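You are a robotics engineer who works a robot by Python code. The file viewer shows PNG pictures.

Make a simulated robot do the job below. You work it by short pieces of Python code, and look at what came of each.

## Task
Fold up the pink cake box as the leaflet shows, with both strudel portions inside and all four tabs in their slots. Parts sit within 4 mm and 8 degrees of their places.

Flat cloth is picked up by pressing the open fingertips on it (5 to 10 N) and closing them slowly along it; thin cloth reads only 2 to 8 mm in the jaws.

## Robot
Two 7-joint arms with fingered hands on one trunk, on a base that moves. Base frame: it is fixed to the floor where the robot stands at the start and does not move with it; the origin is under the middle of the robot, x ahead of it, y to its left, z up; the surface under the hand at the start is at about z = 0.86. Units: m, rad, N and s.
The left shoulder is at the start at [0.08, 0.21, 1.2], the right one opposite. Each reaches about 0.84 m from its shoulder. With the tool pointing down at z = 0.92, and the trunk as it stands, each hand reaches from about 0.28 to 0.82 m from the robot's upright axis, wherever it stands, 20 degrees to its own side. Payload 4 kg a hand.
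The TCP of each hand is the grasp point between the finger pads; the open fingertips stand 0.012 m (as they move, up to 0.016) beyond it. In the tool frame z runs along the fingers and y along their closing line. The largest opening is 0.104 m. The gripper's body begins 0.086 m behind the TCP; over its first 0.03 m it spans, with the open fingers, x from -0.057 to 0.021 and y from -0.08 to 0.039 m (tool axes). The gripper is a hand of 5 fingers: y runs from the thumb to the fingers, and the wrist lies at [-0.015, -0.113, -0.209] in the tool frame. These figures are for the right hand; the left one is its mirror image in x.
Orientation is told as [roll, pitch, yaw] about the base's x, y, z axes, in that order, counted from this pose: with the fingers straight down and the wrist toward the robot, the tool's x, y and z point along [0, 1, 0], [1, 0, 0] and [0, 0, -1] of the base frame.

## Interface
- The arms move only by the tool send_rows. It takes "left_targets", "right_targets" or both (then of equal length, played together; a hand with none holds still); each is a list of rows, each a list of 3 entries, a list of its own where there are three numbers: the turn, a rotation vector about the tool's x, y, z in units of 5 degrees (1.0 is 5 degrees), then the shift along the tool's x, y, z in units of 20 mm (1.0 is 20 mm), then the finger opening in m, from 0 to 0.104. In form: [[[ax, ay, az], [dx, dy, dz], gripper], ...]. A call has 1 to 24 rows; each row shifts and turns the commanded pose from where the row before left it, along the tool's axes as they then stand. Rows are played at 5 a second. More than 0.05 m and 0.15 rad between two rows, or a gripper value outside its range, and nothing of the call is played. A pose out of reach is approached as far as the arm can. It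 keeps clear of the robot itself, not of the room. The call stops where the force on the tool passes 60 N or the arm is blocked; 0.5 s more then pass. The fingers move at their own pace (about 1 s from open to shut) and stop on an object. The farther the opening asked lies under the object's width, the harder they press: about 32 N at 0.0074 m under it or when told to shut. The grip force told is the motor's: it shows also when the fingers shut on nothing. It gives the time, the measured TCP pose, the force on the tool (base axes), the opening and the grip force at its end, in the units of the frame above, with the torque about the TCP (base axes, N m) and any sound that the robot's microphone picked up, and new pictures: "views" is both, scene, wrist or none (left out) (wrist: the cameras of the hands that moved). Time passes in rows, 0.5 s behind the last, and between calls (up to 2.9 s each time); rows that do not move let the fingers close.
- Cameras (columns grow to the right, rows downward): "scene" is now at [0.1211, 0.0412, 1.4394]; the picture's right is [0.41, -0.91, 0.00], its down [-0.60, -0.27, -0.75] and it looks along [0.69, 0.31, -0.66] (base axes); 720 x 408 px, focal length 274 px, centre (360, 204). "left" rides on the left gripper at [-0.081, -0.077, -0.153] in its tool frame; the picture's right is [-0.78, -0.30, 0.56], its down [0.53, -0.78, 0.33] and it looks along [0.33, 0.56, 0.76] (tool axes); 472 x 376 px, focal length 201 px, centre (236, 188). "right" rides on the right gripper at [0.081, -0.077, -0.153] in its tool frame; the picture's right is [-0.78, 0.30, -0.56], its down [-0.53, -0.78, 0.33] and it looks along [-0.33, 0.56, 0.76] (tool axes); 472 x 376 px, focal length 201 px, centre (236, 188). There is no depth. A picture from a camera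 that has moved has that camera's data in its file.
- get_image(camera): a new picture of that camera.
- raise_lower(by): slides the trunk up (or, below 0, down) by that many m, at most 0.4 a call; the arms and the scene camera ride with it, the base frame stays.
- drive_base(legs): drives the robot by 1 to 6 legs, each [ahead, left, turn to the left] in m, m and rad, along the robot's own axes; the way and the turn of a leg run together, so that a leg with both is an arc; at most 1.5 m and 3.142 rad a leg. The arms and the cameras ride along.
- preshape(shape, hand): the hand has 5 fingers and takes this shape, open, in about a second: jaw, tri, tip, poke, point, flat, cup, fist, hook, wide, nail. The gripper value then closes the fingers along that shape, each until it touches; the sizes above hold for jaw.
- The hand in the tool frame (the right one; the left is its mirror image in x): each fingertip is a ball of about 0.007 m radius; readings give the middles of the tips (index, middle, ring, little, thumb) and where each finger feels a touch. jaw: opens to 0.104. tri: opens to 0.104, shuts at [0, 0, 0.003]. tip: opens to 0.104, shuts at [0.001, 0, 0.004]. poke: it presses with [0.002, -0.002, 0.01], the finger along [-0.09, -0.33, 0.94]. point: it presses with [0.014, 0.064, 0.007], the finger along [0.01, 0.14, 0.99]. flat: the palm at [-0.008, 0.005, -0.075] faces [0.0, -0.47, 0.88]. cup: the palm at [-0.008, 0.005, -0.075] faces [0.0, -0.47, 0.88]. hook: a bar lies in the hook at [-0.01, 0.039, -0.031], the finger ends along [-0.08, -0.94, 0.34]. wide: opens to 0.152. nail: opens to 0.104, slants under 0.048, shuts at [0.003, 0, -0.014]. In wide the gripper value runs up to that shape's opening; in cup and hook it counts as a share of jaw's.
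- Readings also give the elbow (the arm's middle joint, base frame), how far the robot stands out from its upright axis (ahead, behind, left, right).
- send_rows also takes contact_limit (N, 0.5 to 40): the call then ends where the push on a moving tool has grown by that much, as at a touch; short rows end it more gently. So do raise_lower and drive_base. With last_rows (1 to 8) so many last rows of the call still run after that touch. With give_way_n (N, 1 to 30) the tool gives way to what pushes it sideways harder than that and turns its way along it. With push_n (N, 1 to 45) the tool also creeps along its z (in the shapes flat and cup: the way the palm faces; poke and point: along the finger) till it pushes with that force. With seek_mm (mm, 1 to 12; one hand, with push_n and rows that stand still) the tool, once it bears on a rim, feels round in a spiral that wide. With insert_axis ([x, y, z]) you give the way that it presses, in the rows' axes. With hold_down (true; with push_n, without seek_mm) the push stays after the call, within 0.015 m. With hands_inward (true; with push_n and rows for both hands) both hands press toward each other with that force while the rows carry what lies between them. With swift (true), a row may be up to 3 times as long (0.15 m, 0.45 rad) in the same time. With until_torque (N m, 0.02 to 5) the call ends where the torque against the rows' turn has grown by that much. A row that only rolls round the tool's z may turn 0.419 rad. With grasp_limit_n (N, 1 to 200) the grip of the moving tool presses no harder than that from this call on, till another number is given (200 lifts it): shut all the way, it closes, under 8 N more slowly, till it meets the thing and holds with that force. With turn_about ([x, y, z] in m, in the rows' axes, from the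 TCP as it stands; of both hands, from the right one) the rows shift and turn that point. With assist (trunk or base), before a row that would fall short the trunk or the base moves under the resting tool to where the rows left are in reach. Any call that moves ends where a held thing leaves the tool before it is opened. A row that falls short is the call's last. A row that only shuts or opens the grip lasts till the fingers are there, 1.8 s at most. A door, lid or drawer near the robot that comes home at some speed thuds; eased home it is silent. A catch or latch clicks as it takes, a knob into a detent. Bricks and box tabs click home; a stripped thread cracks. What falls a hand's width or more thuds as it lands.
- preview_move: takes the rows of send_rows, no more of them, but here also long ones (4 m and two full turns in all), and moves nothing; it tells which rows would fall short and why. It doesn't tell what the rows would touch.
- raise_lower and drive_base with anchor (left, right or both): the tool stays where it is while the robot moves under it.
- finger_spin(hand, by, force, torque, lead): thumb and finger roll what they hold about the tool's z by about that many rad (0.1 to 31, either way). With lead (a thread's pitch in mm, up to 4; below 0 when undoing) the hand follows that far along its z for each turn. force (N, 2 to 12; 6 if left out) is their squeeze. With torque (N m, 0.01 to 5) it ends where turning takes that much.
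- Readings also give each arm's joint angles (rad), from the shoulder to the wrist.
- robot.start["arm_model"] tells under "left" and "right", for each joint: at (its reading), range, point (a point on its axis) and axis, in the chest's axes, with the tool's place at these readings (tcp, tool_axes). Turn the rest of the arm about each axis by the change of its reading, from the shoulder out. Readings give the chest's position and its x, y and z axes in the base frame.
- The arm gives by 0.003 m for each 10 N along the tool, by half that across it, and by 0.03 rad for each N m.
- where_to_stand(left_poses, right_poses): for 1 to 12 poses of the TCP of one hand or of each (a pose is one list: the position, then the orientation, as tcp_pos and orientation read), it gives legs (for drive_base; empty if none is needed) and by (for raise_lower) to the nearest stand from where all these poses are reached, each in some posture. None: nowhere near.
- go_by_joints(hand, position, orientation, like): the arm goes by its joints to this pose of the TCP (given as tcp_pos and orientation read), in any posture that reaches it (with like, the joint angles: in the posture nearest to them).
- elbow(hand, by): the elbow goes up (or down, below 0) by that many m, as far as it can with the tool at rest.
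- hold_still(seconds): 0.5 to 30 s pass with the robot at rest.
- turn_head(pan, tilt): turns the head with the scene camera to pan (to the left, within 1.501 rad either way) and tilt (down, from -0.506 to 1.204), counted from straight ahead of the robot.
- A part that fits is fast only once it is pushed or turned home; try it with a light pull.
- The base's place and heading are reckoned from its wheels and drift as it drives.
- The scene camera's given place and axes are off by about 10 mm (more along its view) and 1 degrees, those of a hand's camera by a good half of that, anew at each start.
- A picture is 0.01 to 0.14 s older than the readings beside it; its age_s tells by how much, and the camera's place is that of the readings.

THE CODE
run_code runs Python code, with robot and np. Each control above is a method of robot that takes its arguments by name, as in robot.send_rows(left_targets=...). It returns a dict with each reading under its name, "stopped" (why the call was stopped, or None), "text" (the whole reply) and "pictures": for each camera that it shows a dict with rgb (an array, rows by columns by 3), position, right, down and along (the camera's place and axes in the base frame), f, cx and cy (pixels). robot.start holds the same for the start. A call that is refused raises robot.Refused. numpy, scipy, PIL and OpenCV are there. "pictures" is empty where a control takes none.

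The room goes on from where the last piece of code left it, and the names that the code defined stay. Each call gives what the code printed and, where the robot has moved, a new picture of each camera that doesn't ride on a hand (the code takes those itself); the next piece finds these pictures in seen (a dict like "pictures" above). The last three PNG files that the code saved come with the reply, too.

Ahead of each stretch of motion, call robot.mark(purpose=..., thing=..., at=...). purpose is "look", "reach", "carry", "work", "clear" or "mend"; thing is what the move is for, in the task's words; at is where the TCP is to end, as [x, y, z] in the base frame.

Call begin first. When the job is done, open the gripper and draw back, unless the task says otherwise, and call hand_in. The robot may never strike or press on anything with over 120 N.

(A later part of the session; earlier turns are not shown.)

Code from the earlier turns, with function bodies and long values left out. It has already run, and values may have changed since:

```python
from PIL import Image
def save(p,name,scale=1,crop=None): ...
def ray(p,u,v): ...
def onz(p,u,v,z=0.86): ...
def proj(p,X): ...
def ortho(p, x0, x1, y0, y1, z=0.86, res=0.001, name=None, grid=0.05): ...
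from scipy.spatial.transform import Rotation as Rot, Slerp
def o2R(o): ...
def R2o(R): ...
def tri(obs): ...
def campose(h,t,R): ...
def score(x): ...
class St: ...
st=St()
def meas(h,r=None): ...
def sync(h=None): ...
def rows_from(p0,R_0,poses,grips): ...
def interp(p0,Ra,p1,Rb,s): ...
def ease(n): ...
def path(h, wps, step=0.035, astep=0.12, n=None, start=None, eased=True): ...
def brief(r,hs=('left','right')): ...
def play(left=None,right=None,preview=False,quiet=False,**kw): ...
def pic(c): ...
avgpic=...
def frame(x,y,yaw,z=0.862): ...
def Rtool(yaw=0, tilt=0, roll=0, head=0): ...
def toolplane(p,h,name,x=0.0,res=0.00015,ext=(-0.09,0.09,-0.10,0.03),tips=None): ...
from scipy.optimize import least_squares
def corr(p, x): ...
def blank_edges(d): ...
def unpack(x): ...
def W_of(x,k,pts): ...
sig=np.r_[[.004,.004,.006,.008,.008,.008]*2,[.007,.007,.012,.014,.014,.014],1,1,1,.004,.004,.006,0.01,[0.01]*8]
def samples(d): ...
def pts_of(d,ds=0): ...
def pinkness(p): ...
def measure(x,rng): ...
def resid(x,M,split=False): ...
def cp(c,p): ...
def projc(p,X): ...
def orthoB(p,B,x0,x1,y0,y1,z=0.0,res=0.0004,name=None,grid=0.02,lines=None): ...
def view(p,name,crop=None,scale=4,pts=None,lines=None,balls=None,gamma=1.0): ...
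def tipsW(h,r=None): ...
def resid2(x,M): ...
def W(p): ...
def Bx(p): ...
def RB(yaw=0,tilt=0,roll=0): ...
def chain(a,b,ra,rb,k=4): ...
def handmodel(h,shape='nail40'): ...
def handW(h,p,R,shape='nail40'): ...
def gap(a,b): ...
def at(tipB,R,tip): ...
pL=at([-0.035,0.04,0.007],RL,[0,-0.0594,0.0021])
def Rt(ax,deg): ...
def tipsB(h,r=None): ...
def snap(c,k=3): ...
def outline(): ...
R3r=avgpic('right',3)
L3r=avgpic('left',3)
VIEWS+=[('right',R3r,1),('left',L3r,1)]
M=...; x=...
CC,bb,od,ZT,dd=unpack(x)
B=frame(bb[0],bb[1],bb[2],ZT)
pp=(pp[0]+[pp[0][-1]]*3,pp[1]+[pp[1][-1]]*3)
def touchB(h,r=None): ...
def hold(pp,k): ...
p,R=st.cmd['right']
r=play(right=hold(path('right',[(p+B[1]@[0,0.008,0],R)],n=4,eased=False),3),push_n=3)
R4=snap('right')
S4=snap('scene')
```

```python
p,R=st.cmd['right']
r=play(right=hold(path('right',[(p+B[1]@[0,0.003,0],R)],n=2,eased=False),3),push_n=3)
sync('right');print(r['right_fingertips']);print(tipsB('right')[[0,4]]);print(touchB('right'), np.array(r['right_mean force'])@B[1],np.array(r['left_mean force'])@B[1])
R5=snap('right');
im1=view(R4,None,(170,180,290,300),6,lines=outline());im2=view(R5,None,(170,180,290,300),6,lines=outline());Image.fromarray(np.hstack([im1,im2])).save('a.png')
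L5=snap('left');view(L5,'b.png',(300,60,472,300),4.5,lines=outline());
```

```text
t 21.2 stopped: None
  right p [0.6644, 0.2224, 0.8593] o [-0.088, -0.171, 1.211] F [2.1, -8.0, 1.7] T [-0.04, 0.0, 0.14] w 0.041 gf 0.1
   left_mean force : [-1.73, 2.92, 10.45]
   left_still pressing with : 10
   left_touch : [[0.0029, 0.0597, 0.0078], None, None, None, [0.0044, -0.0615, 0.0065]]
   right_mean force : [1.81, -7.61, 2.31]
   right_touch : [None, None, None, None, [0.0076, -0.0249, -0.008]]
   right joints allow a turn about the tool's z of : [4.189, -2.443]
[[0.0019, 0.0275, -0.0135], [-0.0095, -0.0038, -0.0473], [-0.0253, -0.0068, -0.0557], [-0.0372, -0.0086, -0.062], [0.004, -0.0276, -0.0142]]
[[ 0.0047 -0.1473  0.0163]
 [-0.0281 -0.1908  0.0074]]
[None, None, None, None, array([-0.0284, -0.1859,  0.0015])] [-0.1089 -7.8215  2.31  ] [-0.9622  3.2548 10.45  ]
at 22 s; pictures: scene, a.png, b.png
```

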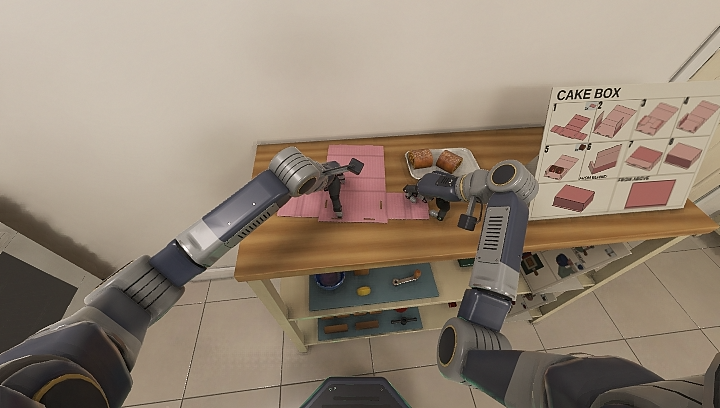

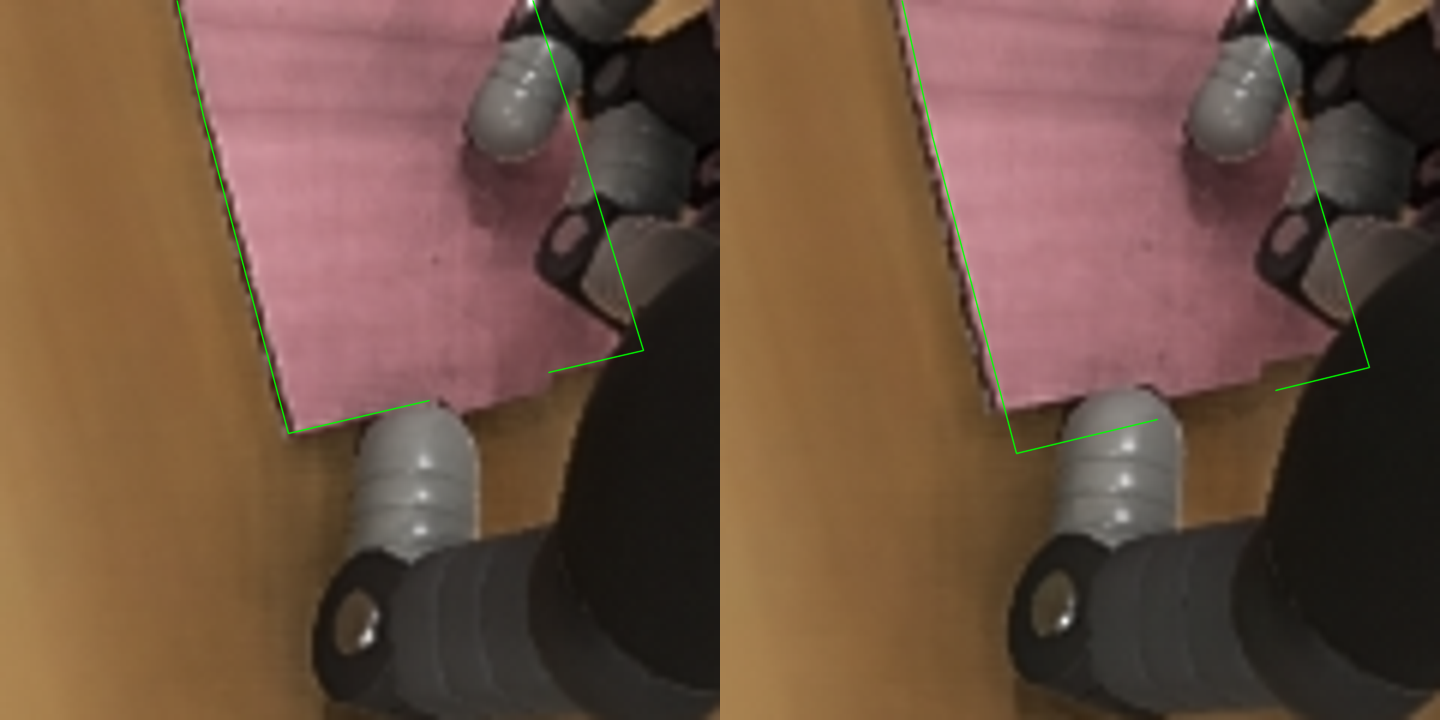

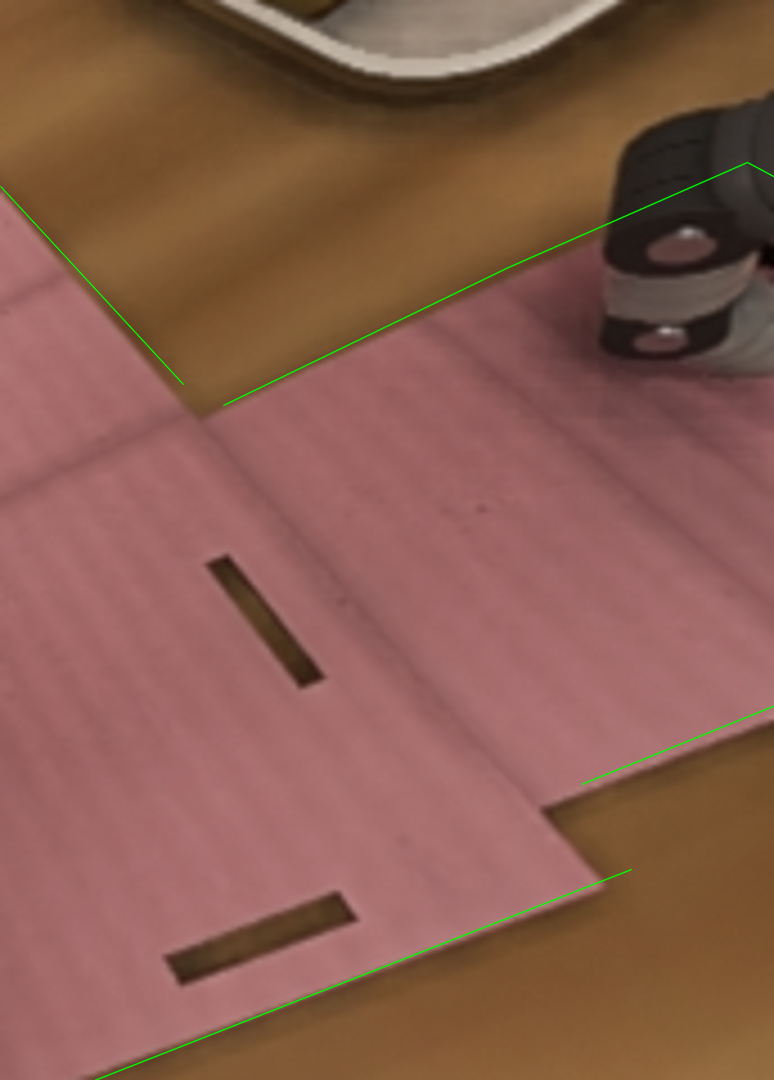

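```python
p,R=st.cmd['right'];pA=p.copy()
def arcpt(a,rad,r0=0.102): return pA+B[1]@[0,r0-rad*np.cos(np.radians(a)),rad*np.sin(np.radians(a))]
robot.mark(purpose='work',thing='right side wall (fold up)',at=arcpt(14,0.1015).tolist())
ps=[(arcpt(a,0.102-0.0005*a/14),R) for a in (1.5,3.5,6,9,12,14)]
r=play(right=hold((ps,[0.04]*len(ps)),2))
print(r['right_fingertips']);print(tipsB('right')[[0,4]]);print(touchB('right'), np.array(r['right_mean force'])@B[1],np.array(r['left_mean force'])@B[1])
R5=snap('right');view(R5,'a.png',(130,100,330,320),5,lines=outline());
S4=snap('scene');view(S4,'b.png',(360,160,470,240),10,lines=outline());
```

```text
t 24.0 stopped: None
  right p [0.6637, 0.2268, 0.8825] o [-0.087, -0.171, 1.214] F [0.2, -3.8, 1.1] T [-0.02, 0.01, 0.08] w 0.0405 gf 0.0
   left_mean force : [-0.66, 2.57, 9.79]
   left_still pressing with : 10
   left_touch : [[0.0041, 0.0576, 0.0076], None, None, None, [0.002, -0.0619, 0.0072]]
   right_mean force : [-0.43, -3.7, 0.47]
   right_touch : [None, None, None, None, [0.0102, -0.0219, -0.0088]]
   right joints allow a turn about the tool's z of : [4.189, -2.618]
[[0.0019, 0.0275, -0.0135], [-0.0095, -0.0038, -0.0473], [-0.0253, -0.0068, -0.0557], [-0.0372, -0.0086, -0.062], [0.0033, -0.027, -0.0155]]
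[[ 0.0051 -0.1429  0.0395]
 [-0.0269 -0.1864  0.0321]]
[None, None, None, None, array([-0.0285, -0.1777,  0.0258])] [-1.3231 -3.482   0.47  ] [-0.0105  2.6534  9.79  ]
at 25 s; pictures: scene, a.png, b.png
```

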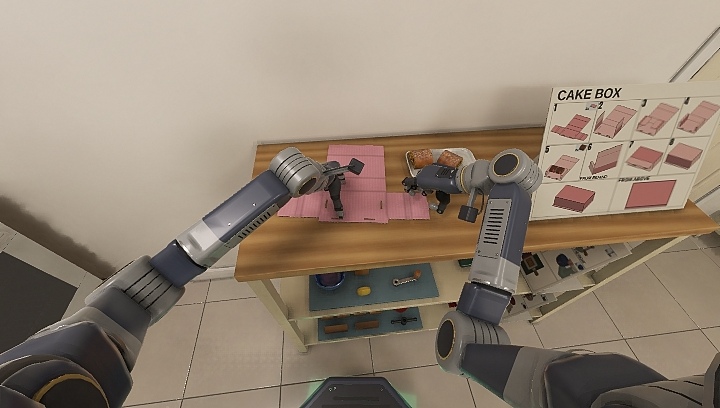

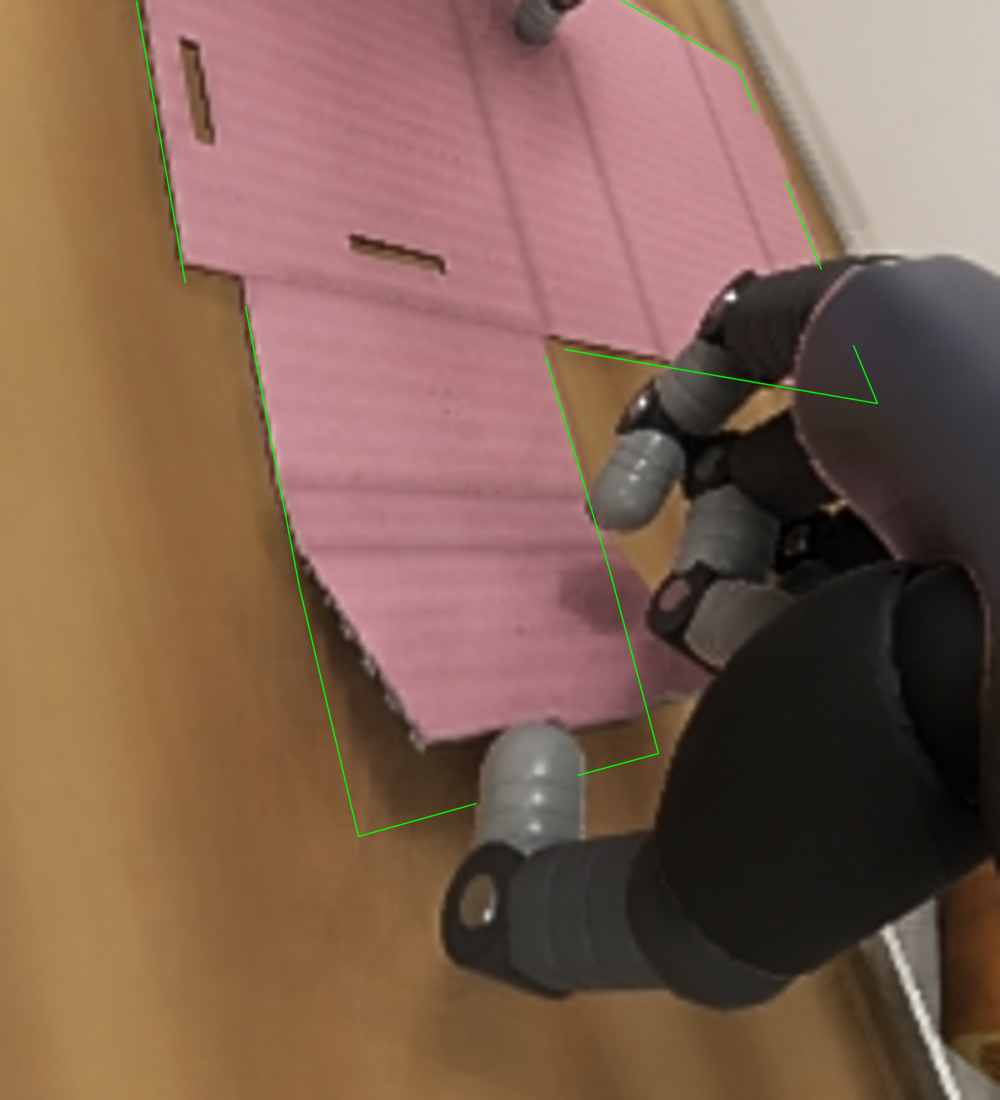

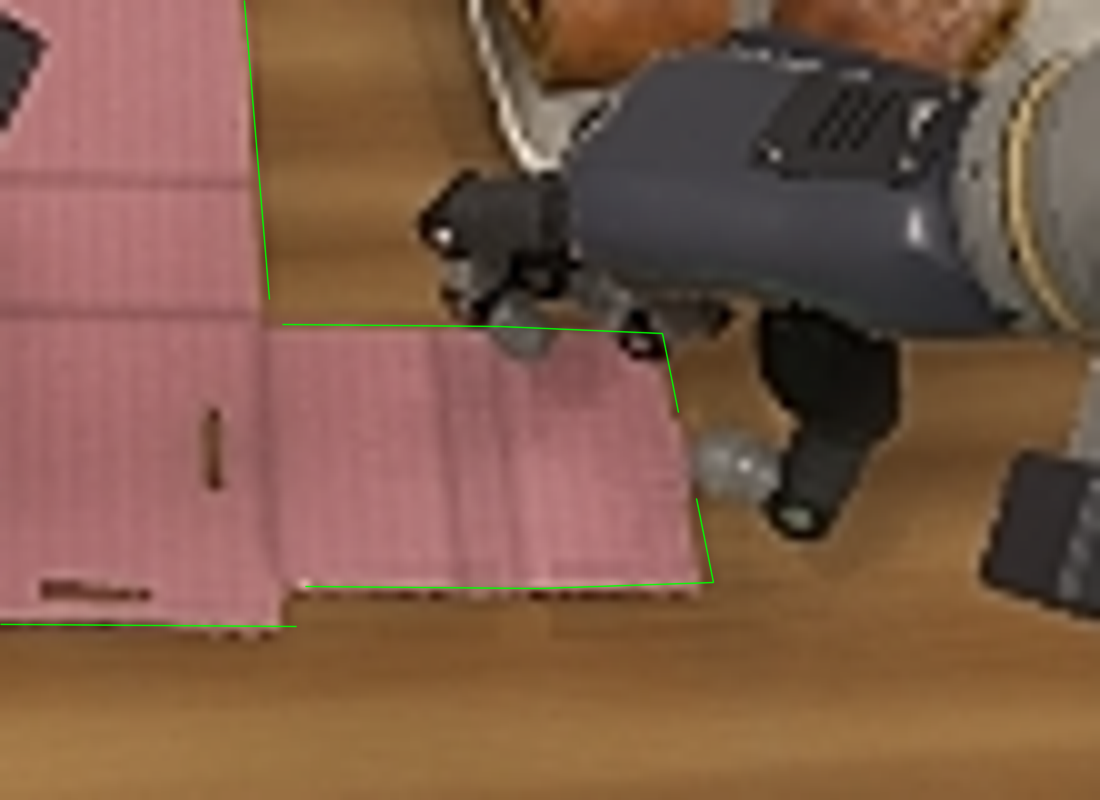

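```python
p,R=st.cmd['right']
ps=[(p+B[1]@[0,dy,dz],R) for dy,dz in ((0.003,0.0032),(0.0062,0.0059),(0.0095,0.0083))]
r=play(right=hold((ps,[0.04]*len(ps)),3))
print(r['right_fingertips']);print(tipsB('right')[[0,4]]);print(touchB('right'), np.array(r['right_mean force'])@B[1],np.array(r['left_mean force'])@B[1])
R5=snap('right');view(R5,'a.png',(130,100,330,320),5,lines=outline());
S4=snap('scene');view(S4,'b.png',(360,160,470,240),10,lines=outline());
```

```text
t 28.2 stopped: None
  right p [0.6589, 0.2388, 0.8927] o [-0.088, -0.171, 1.213] F [0.0, -0.5, -0.4] T [0.01, 0.02, 0.01] w 0.0409 gf 0.1
   left_mean force : [-1.73, 1.12, 10.75]
   left_still pressing with : 10
   left_touch : [[0.0039, 0.058, 0.0076], None, None, None, [0.0035, -0.0629, 0.0074]]
   right_mean force : [-0.01, 0.13, 0.21]
   right joints allow a turn about the tool's z of : [4.189, -2.618]
[[0.0019, 0.0275, -0.0135], [-0.0095, -0.0038, -0.0473], [-0.0253, -0.0068, -0.0557], [-0.0372, -0.0086, -0.062], [0.0012, -0.0275, -0.0147]]
[[ 0.0034 -0.1301  0.0497]
 [-0.0271 -0.1751  0.0416]]
None [0.0221 0.1285 0.21  ] [-1.403   1.5096 10.75  ]
at 29 s; pictures: scene, a.png, b.png
```

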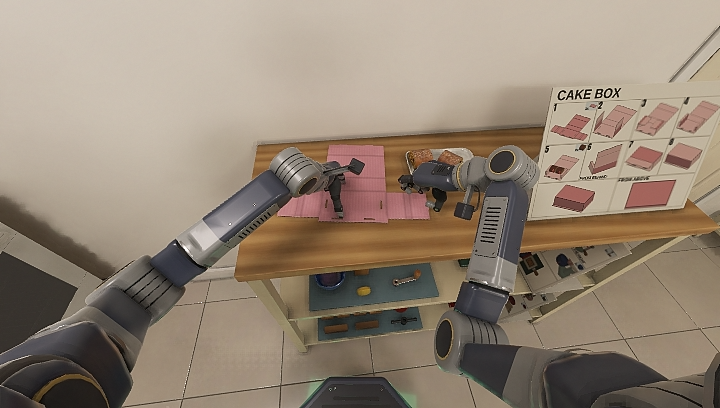

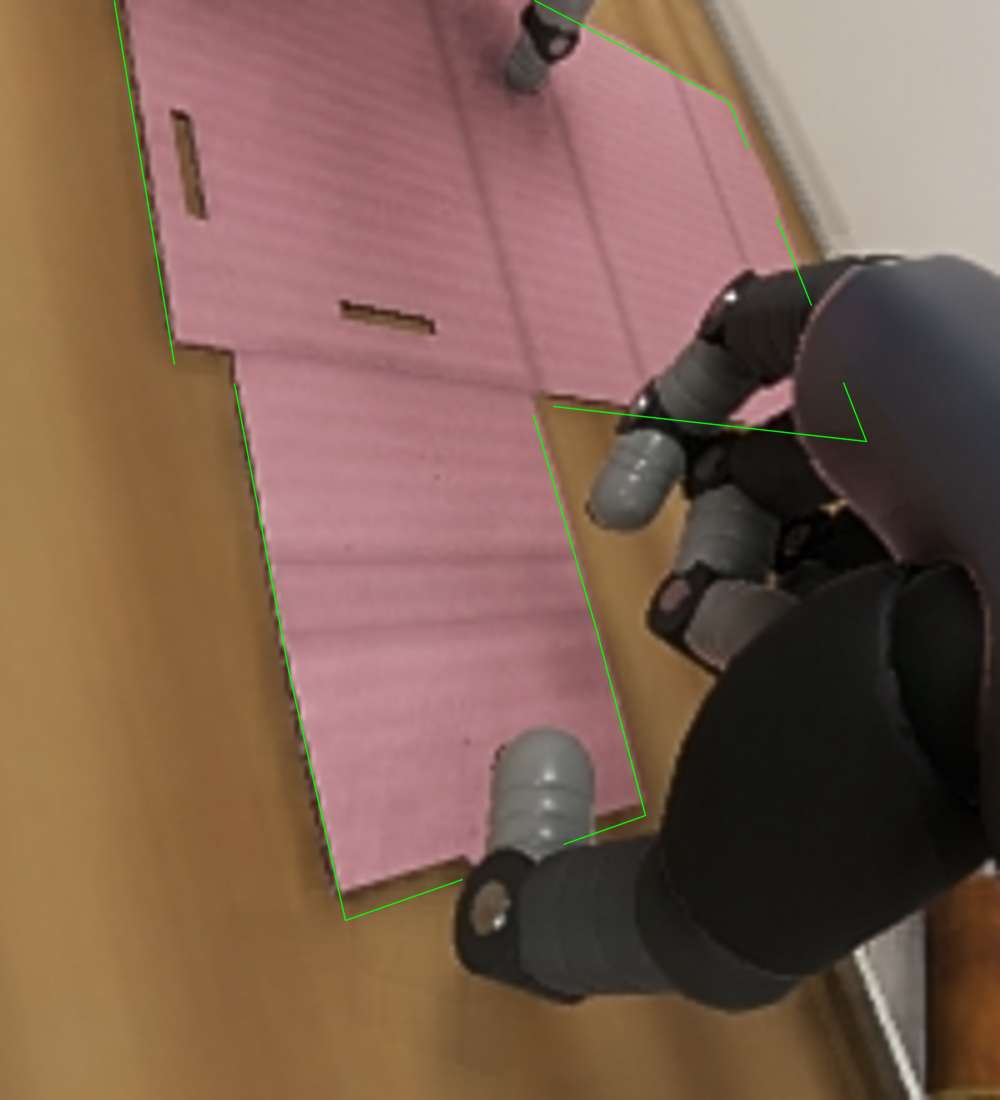

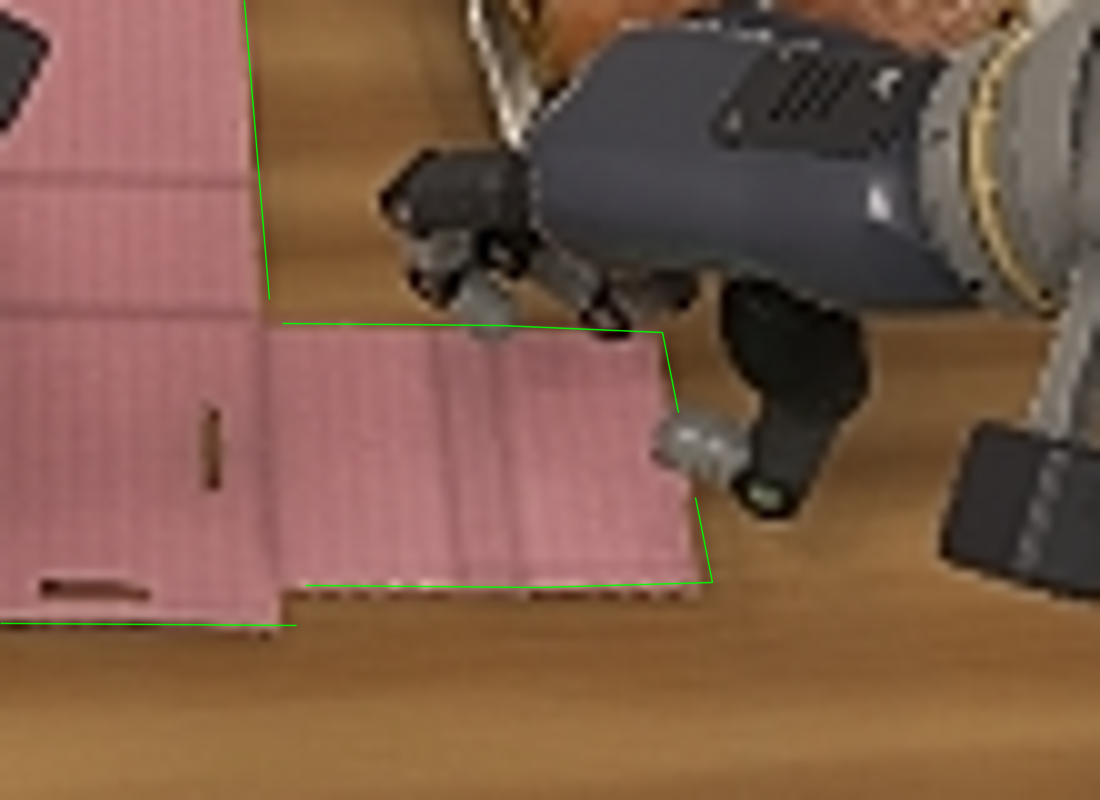

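```python
R6=snap('right',6);L6=snap('left',4);S6=snap('scene',6)
a=orthoB(R6,B,-0.065,0.06,-0.205,-0.06,res=0.00015,grid=0.01)
b=orthoB(cp('right',R3r),B,-0.065,0.06,-0.205,-0.06,res=0.00015,grid=0.01)
Image.fromarray(np.hstack([b,a])).save('a.png')
orthoB(S6,B,-0.24,0.3,-0.45,0.32,res=0.0005,name='b.png',z=-0.001)
view(R6,'c.png',None,2.8);
```

```text
at 32 s; pictures: a.png, b.png, c.png
```

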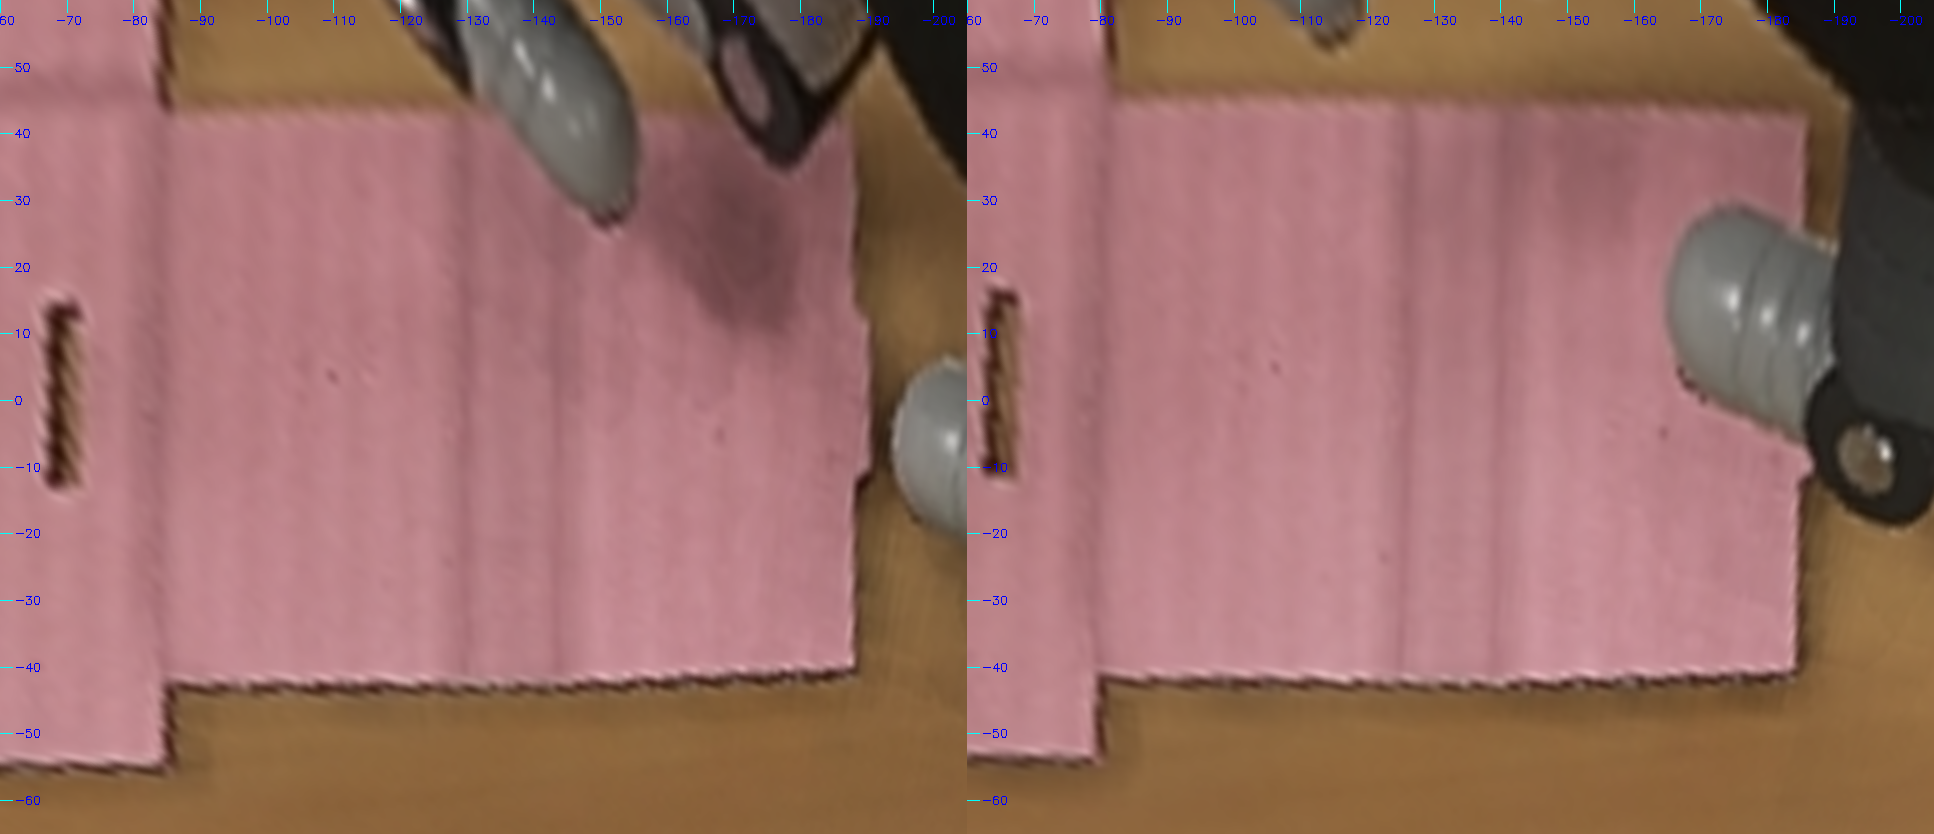

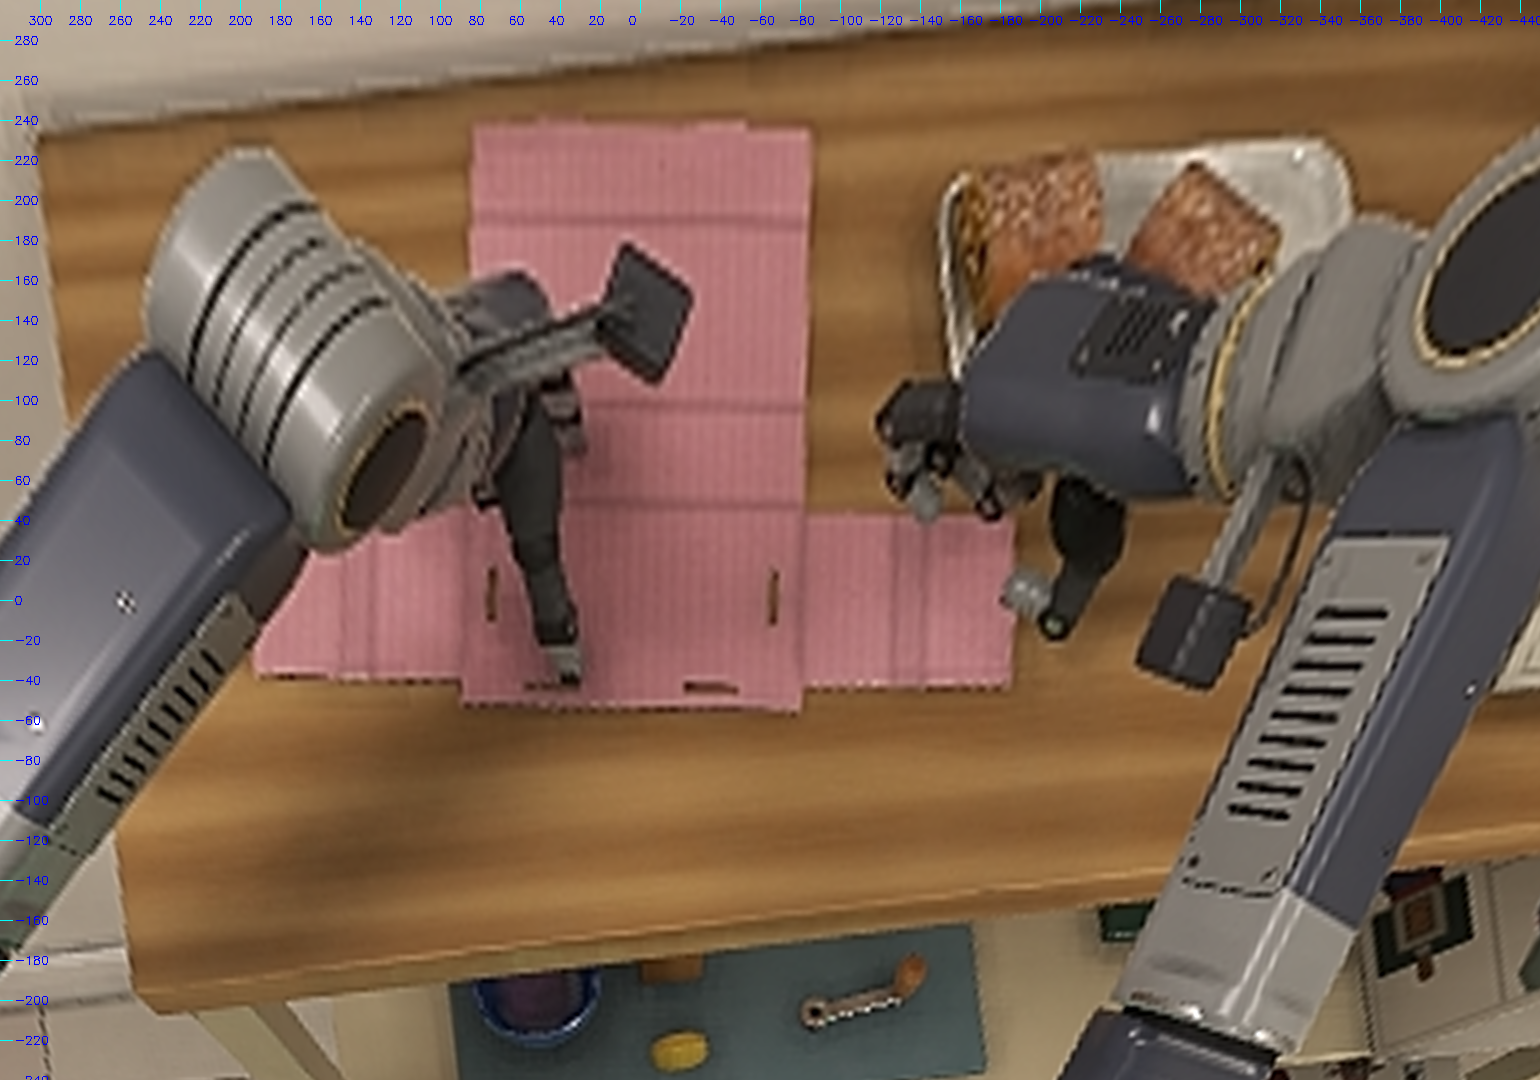

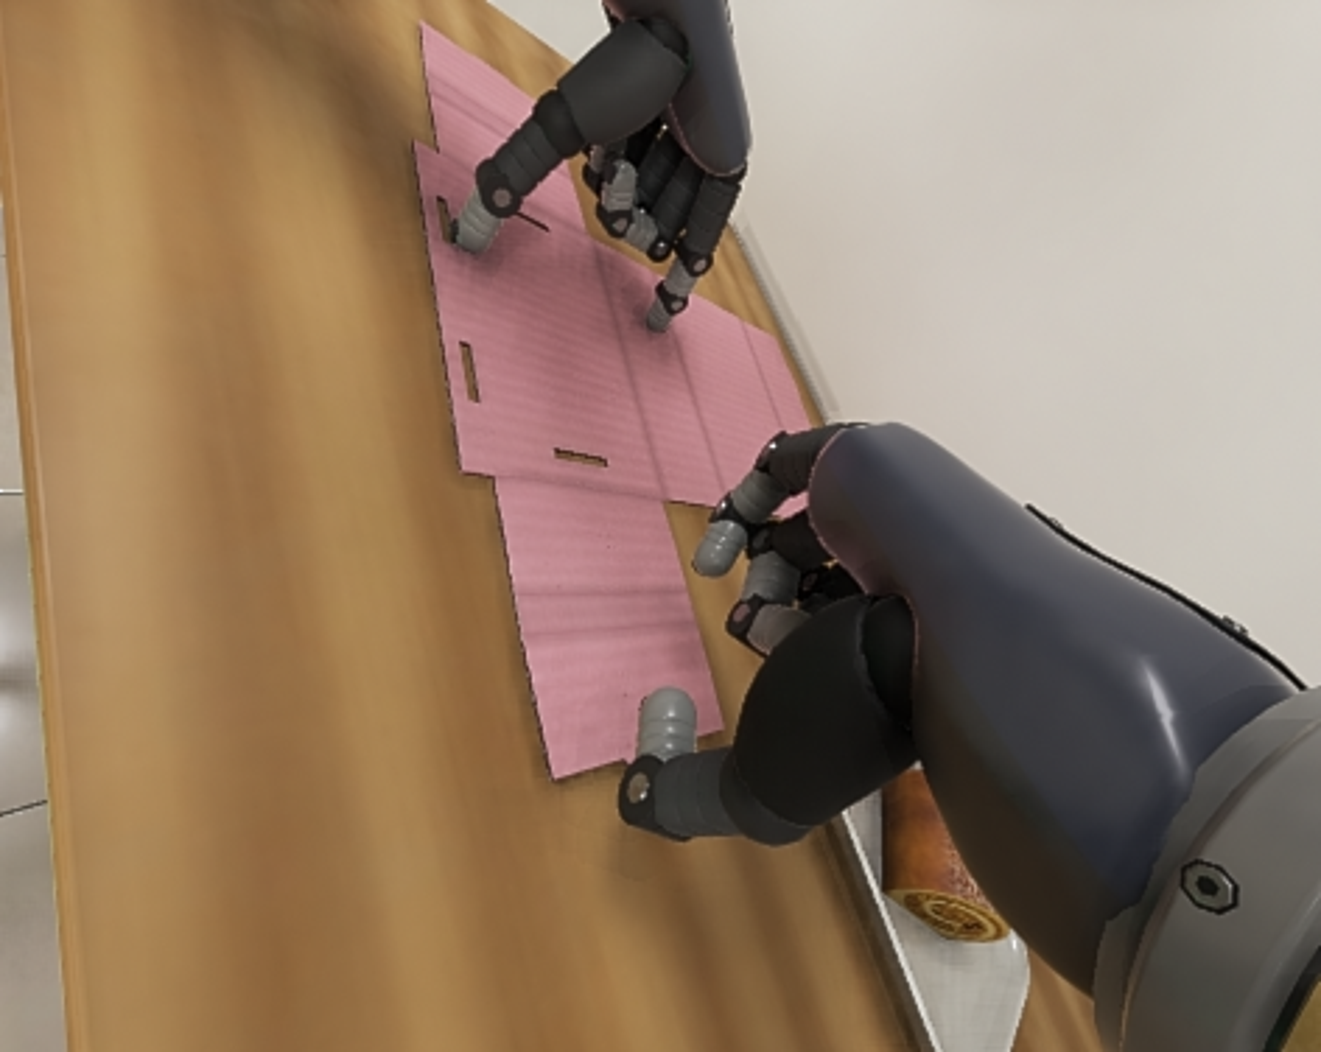

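```python
import math
LEN=(46.,15.,44.)
def chainpts(q,LEN=LEN):
    P_=[np.zeros(2)];a=0;D=[]
    for qi,l in zip(q,LEN):
        a+=qi;d=np.array([-math.cos(a),math.sin(a)]);D.append(d);P_.append(P_[-1]+l*d)
    return P_,D
def ballon(qdeg,i,s,r,LEN=LEN):
    P_,D=chainpts(np.radians(qdeg),LEN);d=D[i];nU=np.array([-d[1],d[0]])
    return P_[i]+s*d+nU*(r+1)
def simfold(keys,k=130.,ty=1e9,mu=1.0,kf=1.0,sub=150,LEN=(46.,15.,45.5),mub=0.5,rad=(7,6.2)):
    # units mm, N ; keys: list of (thumb xy, index xy)
    q=np.zeros(3);q0=np.zeros(3);Fp=[np.array(keys[0][0],float),np.array(keys[0][1],float)];ft=[0,0,0];last=[None,None,None];out=[]
    kc=8.
    for a,b in zip(keys,keys[1:]):
        for it in range(sub):
            f=min(1,(it+1)/(sub*0.8));P_,D=chainpts(q,LEN);tau=np.zeros(3);info=[];Kq=np.diag([k]*3).astype(float)
            for j in range(3):
                if j<2:
                    tgt=np.array(a[j])+(np.array(b[j])-np.array(a[j]))*f
                    best=None
                    for i in range(3):
                        s=min(max((Fp[j]-P_[i])@D[i],0),LEN[i]);c=P_[i]+s*D[i];dd_=np.linalg.norm(Fp[j]-c)
                        if best is None or dd_<best[0]: best=(dd_,i,s,c)
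                    dd_,i,s,c=best;nn=(c-Fp[j])/dd_;pen=rad[j]+1-dd_;other=Fp[j];m=mu
                else:
                    i,s,c=2,LEN[2],P_[3];nn=np.array([0,1.]);pen=(1.0 if abs(c[0]-14.5)>1.5 else -1)-c[1] if c[0]>0 else -1;other=np.zeros(2);m=mub
                Fv=np.zeros(2)
                if pen>0:
                    N=kc*pen;tg=np.array([-nn[1],nn[0]])
                    if last[j] is not None:
                        i0,s0,o0,c0=last[j];ft[j]-=kc*0.5*((P_[i0]+s0*D[i0]-c0)-(other-o0))@tg
                    ft[j]=min(max(ft[j],-m*N),m*N);Fv=N*nn+ft[j]*tg;last[j]=(i,s,other.copy(),c.copy())
                    J=np.zeros((2,3))
                    for h in range(i+1): r_=c-P_[h];J[:,h]=[r_[1],-r_[0]]
                    tau+=J.T@Fv;Kq+=kc*J.T@J
                    info.append((i,round(s),round(N,1)))
                else: ft[j]=0;last[j]=None;info.append(None)
                if j<2: Fp[j]=Fp[j]+(kf*(tgt-Fp[j])-Fv)/(kf+2*kc)*1.0 if pen>0 else Fp[j]+np.clip(tgt-Fp[j],-.3,.3)
            q0=np.clip(q0,q-ty,q+ty)
            dq=0.4*np.linalg.solve(Kq+np.eye(3)*200,tau-k*(q-q0));q=q+np.clip(dq,-0.01,0.01);q[0]=max(q[0],0)
        out.append((np.degrees(q).round(),info,P_[3].round()))
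    return out
NOM=[((0,0,0),None),((20,0,0),None),((45,0,0),None),((70,0,0),None),((85,0,0),None),((88,0,0),24),((88,20,12),24),((88,40,26),24),((88,60,42),24),((88,75,58),25),((88,85,74),26),((90,90,90),27)]
def keys_of(NOM,sq=3):
    K=[]
    for q,s in NOM:
        th=ballon(q,0,26 if s is None or q[1]<50 else 22,7)
        ix=ballon(q,2,s,6.2) if s else th+117*np.array([-math.cos(math.radians(72)),math.sin(math.radians(72))])
        K.append((th,ix))
    K.append((K[-1][0]+[sq+3,0],K[-1][1]-[sq+2,0]))
    return K
K=keys_of(NOM)
for k_ in K: v=k_[1]-k_[0];print(k_[0].round(),k_[1].round(),round(np.linalg.norm(v)),round(math.degrees(math.atan2(v[1],-v[0]))))
for kw in [dict(),dict(mu=0.4),dict(ty=0.7),dict(ty=0.7,mu=0.4),dict(k=40)]:
    print(kw)
    for o in simfold(K,sub=400,**kw)[3:]: print('  ',o)
```

```text
[-26.  -8.] [-62. 103.] 117 72
[-27.   1.] [-63. 113.] 117 72
[-24.  13.] [-60. 124.] 117 72
[-16.  22.] [-53. 133.] 117 72
[-10.  25.] [-46. 136.] 117 72
[-9. 26.] [-10.  85.] 59 89
[-9. 26.] [ 9. 85.] 62 107
[-9. 26.] [26. 75.] 60 125
[-9. 22.] [36. 57.] 57 142
[-9. 22.] [36. 39.] 48 159
[-9. 22.] [30. 27.] 39 173
[-8. 22.] [22. 19.] 30 -174
[-2. 22.] [17. 19.] 19 -171
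{}
   (array([67.,  0.,  0.]), [(0, 20, np.float64(7.5)), None, None], array([-42.,  98.]))
   (array([69.,  0.,  0.]), [(0, 20, np.float64(7.8)), None, None], array([-38., 100.]))
   (array([69.,  0.,  0.]), [(0, 20, np.float64(7.8)), None, None], array([-38., 100.]))
   (array([69.,  0.,  0.]), [(0, 20, np.float64(7.8)), None, None], array([-38., 100.]))
   (array([66.,  0.,  0.]), [(0, 20, np.float64(7.7)), None, None], array([-43.,  98.]))
   (array([66.,  0.,  0.]), [(0, 20, np.float64(7.7)), None, None], array([-43.,  98.]))
   (array([66.,  0.,  0.]), [(0, 20, np.float64(7.7)), None, None], array([-43.,  98.]))
   (array([68.,  0.,  0.]), [(0, 19, np.float64(7.9)), None, None], array([-40.,  99.]))
   (array([77.,  0.,  0.]), [(0, 18, np.float64(9.7)), None, None], array([-23., 104.]))
{'mu': 0.4}
   (array([69.,  0.,  0.]), [(0, 25, np.float64(6.4)), None, None], array([-37., 100.]))
   (array([72.,  0.,  0.]), [(0, 25, np.float64(6.7)), None, None], array([-33., 101.]))
   (array([72.,  0.,  0.]), [(0, 25, np.float64(6.7)), None, None], array([-33., 101.]))
   (array([72.,  0.,  0.]), [(0, 25, np.float64(6.7)), None, None], array([-33., 101.]))
   (array([70.,  0.,  0.]), [(0, 24, np.float64(6.6)), None, None], array([-37., 100.]))
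   (array([70.,  0.,  0.]), [(0, 24, np.float64(6.6)), None, None], array([-37., 100.]))
   (array([70.,  0.,  0.]), [(0, 24, np.float64(6.6)), None, None], array([-37., 100.]))
   (array([71.,  0.,  0.]), [(0, 24, np.float64(6.8)), None, None], array([-35., 101.]))
   (array([82.,  0.,  0.]), [(0, 23, np.float64(8.2)), None, None], array([-16., 105.]))
{'ty': 0.7}
   (array([75.,  0.,  0.]), [(0, 23, np.float64(4.0)), None, None], array([-27., 103.]))
   (array([67., 16., 33.]), [(0, 24, np.float64(7.8)), (2, 32, np.float64(2.5)), None], array([ 1., 98.]))
   (array([85., 18., 21.]), [(0, 25, np.float64(1.2)), (2, 26, np.float64(1.3)), None], array([25., 98.]))
   (array([92., 29., 27.]), [None, (2, 23, np.float64(2.1)), None], array([48., 83.]))
   (array([95., 54., 32.]), [None, (2, 19, np.float64(3.0)), None], array([62., 53.]))
   (array([95., 88., 28.]), [None, (2, 16, np.float64(2.9)), None], array([58., 22.]))
   (array([ 94., 115.,  24.]), [None, (2, 15, np.float64(2.7)), None], array([43.,  2.]))
   (array([ 87., 133.,  11.]), [(0, 22, np.float64(1.1)), (2, 16, np.float64(6.9)), (2, 46, np.float64(2.1))], array([37.,  1.]))
   (array([ 86., 138.,   7.]), [(0, 22, np.float64(6.8)), (2, 16, np.float64(9.2)), (2, 46, np.float64(3.1))], array([37.,  1.]))
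{'ty': 0.7, 'mu': 0.4}
   (array([76.,  0.,  0.]), [(0, 25, np.float64(3.6)), None, None], array([-26., 103.]))
   (array([82.,  8.,  5.]), [(0, 26, np.float64(2.3)), (2, 24, np.float64(0.8)), None], array([ -2., 106.]))
   (array([89., 18., 11.]), [None, (2, 24, np.float64(1.1)), None], array([ 24., 101.]))
   (array([97., 26., 16.]), [None, (2, 21, np.float64(1.9)), None], array([49., 88.]))
   (array([99., 54., 23.]), [None, (2, 16, np.float64(3.3)), None], array([66., 56.]))
   (array([99., 90., 18.]), [None, (2, 13, np.float64(3.3)), None], array([62., 22.]))
   (array([ 87., 117.,  22.]), [(0, 22, np.float64(0.3)), (2, 21, np.float64(2.5)), None], array([43.,  7.]))
   (array([ 83., 133.,  17.]), [(0, 23, np.float64(2.6)), (2, 22, np.float64(4.8)), (2, 46, np.float64(1.4))], array([34.,  1.]))
   (array([ 82., 137.,  13.]), [(0, 23, np.float64(8.2)), (2, 22, np.float64(7.5)), (2, 46, np.float64(2.9))], array([33.,  1.]))
{'k': 40}
   (array([79.,  0.,  0.]), [(0, 24, np.float64(2.3)), None, None], array([-20., 105.]))
   (array([82.,  8.,  6.]), [(0, 24, np.float64(2.2)), (2, 24, np.float64(0.4)), None], array([ -2., 106.]))
   (array([87., 22., 12.]), [(0, 26, np.float64(0.6)), (2, 24, np.float64(0.5)), None], array([25., 99.]))
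   (array([93., 36., 19.]), [None, (2, 21, np.float64(0.8)), None], array([49., 83.]))
   (array([96., 58., 29.]), [None, (2, 16, np.float64(1.4)), None], array([64., 50.]))
   (array([99., 85., 34.]), [None, (2, 12, np.float64(2.0)), None], array([58., 16.]))
   (array([ 98., 114.,  21.]), [None, (2, 11, np.float64(4.1)), (2, 46, np.float64(1.2))], array([46.,  1.]))
   (array([ 93., 136.,  -0.]), [None, (2, 12, np.float64(8.8)), (2, 46, np.float64(2.2))], array([42.,  1.]))
   (array([ 91., 144.,  -8.]), [(0, 22, np.float64(5.1)), (2, 12, np.float64(10.4)), (2, 46, np.float64(2.7))], array([41.,  1.]))
at 32 s; pictures: none, as the robot has not moved
```

```python
AM=robot.start['arm_model']
def fk(h,q):
    m=AM[h];R=np.eye(3);t=np.zeros(3);pts=[]
    for a0,pt,ax,qi in zip(m['at'],m['point'],m['axis'],q):
        pt=np.array(pt);ax=np.array(ax)/np.linalg.norm(ax);Q=Rot.from_rotvec(ax*(qi-a0)).as_matrix()
        pts.append(R@pt+t);t=R@(pt-Q@pt)+t;R=R@Q
    return R@np.array(m['tcp'])+t,R@np.array(m['tool_axes']).T,np.array(pts)
def chest(r=None):
    r=r or st.r;return np.array(r['chest position']),np.array(r['chest axes']).T
c,Rc=chest();p,R,pts=fk('right',st.r['right_joint angles']);print(c+Rc@p,st.r['right_tcp_pos'],R2o(Rc@R),st.r['right_orientation'])
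def ik(h,p,R,q0,wq=0.02):
    rg=np.array(AM[h]['range']);q0=np.clip(q0,rg[:,0]+.01,rg[:,1]-.01)
    def f(q):
        a,Q,_=fk(h,q);return np.r_[(a-p)*10,Rot.from_matrix(R.T@Q).as_rotvec(),wq*(q-q0)]
    s=least_squares(f,q0,bounds=(rg[:,0],rg[:,1]));return s.x,np.linalg.norm(s.fun[:6])
def Rpsi(h,psi,pitch=0,toe=0):
    sg=-1 if h=='right' else 1;a=np.radians(psi)
    y=np.array([0,sg*np.cos(a),np.sin(a)]);z=np.array([1.,0,0]);R=np.stack([np.cross(y,z),y,z],1)
    return Rt('z',-sg*toe)@Rt('y',pitch)@R
for D,zc in ((0.50,1.2),(0.50,1.08),(0.54,1.08)):
    q=np.array(st.r['right_joint angles']);print(D,zc)
    for (Y,z,R) in [(-0.2,0.95,Rtool(20,45)),(-0.15,0.90,Rpsi('right',65)),(-0.115,0.95,Rpsi('right',65)),(-0.09,0.925,Rpsi('right',90)),(-0.07,0.91,Rpsi('right',135)),(-0.077,0.88,Rpsi('right',185))]:
        q,e=ik('right',np.array([D-0.013,Y,z-zc]),R,q);pts=fk('right',q)[2];print('  ',q.round(2),round(e,3),'elbow',pts[3].round(2),'wrist',pts[5].round(2))
```

```text
[0.6578 0.2384 0.8939] [0.6589, 0.2388, 0.8927] [-0.0877 -0.1727  1.2147] [-0.088, -0.171, 1.213]
0.5 1.2
   [-0.02 -0.16  0.36  2.03  1.08 -0.8  -0.96] 0.001 elbow [ 0.01 -0.21 -0.29] wrist [ 0.28 -0.29 -0.18]
   [-0.38 -0.12 -0.05  1.24  0.64  1.25 -0.17] 0.002 elbow [ 0.03 -0.23 -0.3 ] wrist [ 0.28 -0.12 -0.41]
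   [-0.42 -0.12 -0.13  1.41  0.74  1.19 -0.38] 0.0 elbow [ 0.03 -0.24 -0.3 ] wrist [ 0.28 -0.08 -0.36]
   [-0.42 -0.13 -0.06  1.32  0.41  1.12 -0.49] 0.0 elbow [ 0.02 -0.24 -0.3 ] wrist [ 0.28 -0.1  -0.39]
   [-0.48 -0.23  0.17  1.48 -0.2   0.77 -0.64] 0.001 elbow [-0.   -0.25 -0.29] wrist [ 0.28 -0.16 -0.36]
   [-1.2  -0.42  0.71  1.73 -0.7   0.19 -0.68] 0.002 elbow [ 0.02 -0.33 -0.27] wrist [ 0.28 -0.19 -0.3 ]
0.5 1.08
   [-0.18  0.2   0.6   2.24  0.78 -1.25 -0.59] 0.001 elbow [ 0.12 -0.19 -0.3 ] wrist [ 0.28 -0.29 -0.06]
   [-0.41 -0.2  -0.03  1.71  0.77  0.95 -0.45] 0.002 elbow [ 0.01 -0.24 -0.29] wrist [ 0.28 -0.12 -0.29]
   [-0.45 -0.12 -0.12  1.81  0.92  0.92 -0.73] 0.0 elbow [ 0.03 -0.24 -0.3 ] wrist [ 0.28 -0.08 -0.24]
   [-0.48 -0.18 -0.01  1.76  0.56  0.78 -0.73] 0.0 elbow [ 0.01 -0.25 -0.29] wrist [ 0.28 -0.1  -0.27]
   [-0.83 -0.27  0.46  1.9  -0.1   0.37 -0.65] 0.002 elbow [ 0.   -0.28 -0.28] wrist [ 0.28 -0.16 -0.24]
   [-1.66 -0.67  1.06  2.09 -0.14 -0.23 -0.93] 0.001 elbow [ 0.08 -0.41 -0.23] wrist [ 0.28 -0.19 -0.18]
0.54 1.08
   [-0.23  0.33  0.63  2.11  0.71 -1.24 -0.63] 0.001 elbow [ 0.15 -0.18 -0.29] wrist [ 0.32 -0.29 -0.06]
   [-0.55 -0.08  0.16  1.61  0.77  0.9  -0.43] 0.002 elbow [ 0.04 -0.23 -0.3 ] wrist [ 0.32 -0.12 -0.29]
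   [-0.61 -0.    0.11  1.71  0.92  0.86 -0.69] 0.0 elbow [ 0.06 -0.22 -0.3 ] wrist [ 0.32 -0.08 -0.24]
   [-0.59 -0.06  0.17  1.66  0.53  0.73 -0.67] 0.0 elbow [ 0.05 -0.23 -0.3 ] wrist [ 0.32 -0.1  -0.27]
   [-0.79 -0.12  0.53  1.79 -0.48  0.38 -0.3 ] 0.003 elbow [ 0.03 -0.24 -0.3 ] wrist [ 0.32 -0.16 -0.24]
   [-0.7  -0.05  0.58  1.97 -2.15  0.65  0.62] 0.003 elbow [ 0.05 -0.22 -0.3 ] wrist [ 0.32 -0.19 -0.18]
at 32 s; pictures: none, as the robot has not moved
```

```python
Bold=B
nT=Bold[1]@[np.cos(0.110),np.sin(0.110),0];HT=bb[2]+0.110
edgeP=W([-0.166,0,0]);orgN=W([0.0015,0.004,0]);orgN=orgN-nT*((orgN-edgeP)@nT-0.0165)
tgt=(orgN-nT*0.5265)[:2];print(orgN,tgt,HT)
sync()
pl,Rl=st.cmd['left'];pr,Rr=st.cmd['right']
robot.mark(purpose='mend',thing='pink cake box (flap slipped off the nail: bring the blank to the table edge)',at=(pl+[0,0,0.03]).tolist())
a=path('left',[(pl+[0,0,0.015],Rl),(pl+nT*0.05+[0,0,0.035],Rl)],n=5)
b=path('right',[(pr+[0,0,0.02]-nT*0.01,Rr),(pr+[0,0,0.055]-nT*0.06,RB(40,25,0))],n=5)
r=play(left=a,right=b)
r=robot.preshape(shape='tip',hand='right');st.r=r;st.grip['right']=0.104;print(r['right_fingertips'],r['right_width'])
def legto(tgt,head):
    x0,y0,h0=st.r['robot x, y, heading'];th=head-h0;d=Rot.from_euler('z',-h0).as_matrix()[:2,:2]@(np.array(tgt)-[x0,y0])
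    V=np.array([[np.sin(th),-(1-np.cos(th))],[1-np.cos(th),np.sin(th)]])/th if abs(th)>1e-4 else np.eye(2)
    return [float(v) for v in list(np.linalg.solve(V,d))+[th]]
leg=legto(tgt,HT);print(leg)
r=robot.drive_base(legs=[leg]);st.r=r;sync();brief(r);print(r['robot x, y, heading'])
S7=snap('scene',4);L7=snap('left',4);R7=snap('right',4)
view(L7,'a.png',None,2.6,lines=outline());view(R7,'b.png',None,2.6,lines=outline());
```

```text
[0.4891 0.34   0.8608] [-0.0041  0.1558] 0.3574224242048906
t 34.5 stopped: None
  left p [0.6881, 0.4441, 0.8987] o [-0.26, -0.001, 0.248] F [0.8, -0.5, -0.7] T [0.01, 0.01, 0.02] w 0.1021 gf 0.1
  right p [0.6037, 0.2163, 0.9458] o [0.004, -0.436, 0.944] F [-0.3, 0.2, -0.5] T [-0.03, 0.0, -0.02] w 0.0409 gf 0.1
   left joints allow a turn about the tool's z of : [1.745, -1.745]
   right joints allow a turn about the tool's z of : [4.712, -3.316]
[[0.0005, 0.0565, 0.003], [-0.0095, -0.0038, -0.0473], [-0.0253, -0.0068, -0.0557], [-0.0372, -0.0086, -0.062], [0.0004, -0.0582, 0.0014]] 0.0966
[-0.12556230967237628, -0.06059462423321169, 0.11242242420489063]
t 37.4 stopped: None
  left p [0.5605, 0.4159, 0.8971] o [-0.258, -0.001, 0.366] F [0.1, -0.2, 0.2] T [0.0, 0.01, 0.03] w 0.1021 gf 0.0
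  right p [0.5044, 0.181, 0.9457] o [0.004, -0.439, 1.062] F [1.0, 0.5, -0.4] T [-0.02, -0.01, -0.01] w 0.0942 gf 0.0
[0.0028, 0.153, 0.369]
at 39 s; pictures: scene, a.png, b.png
```

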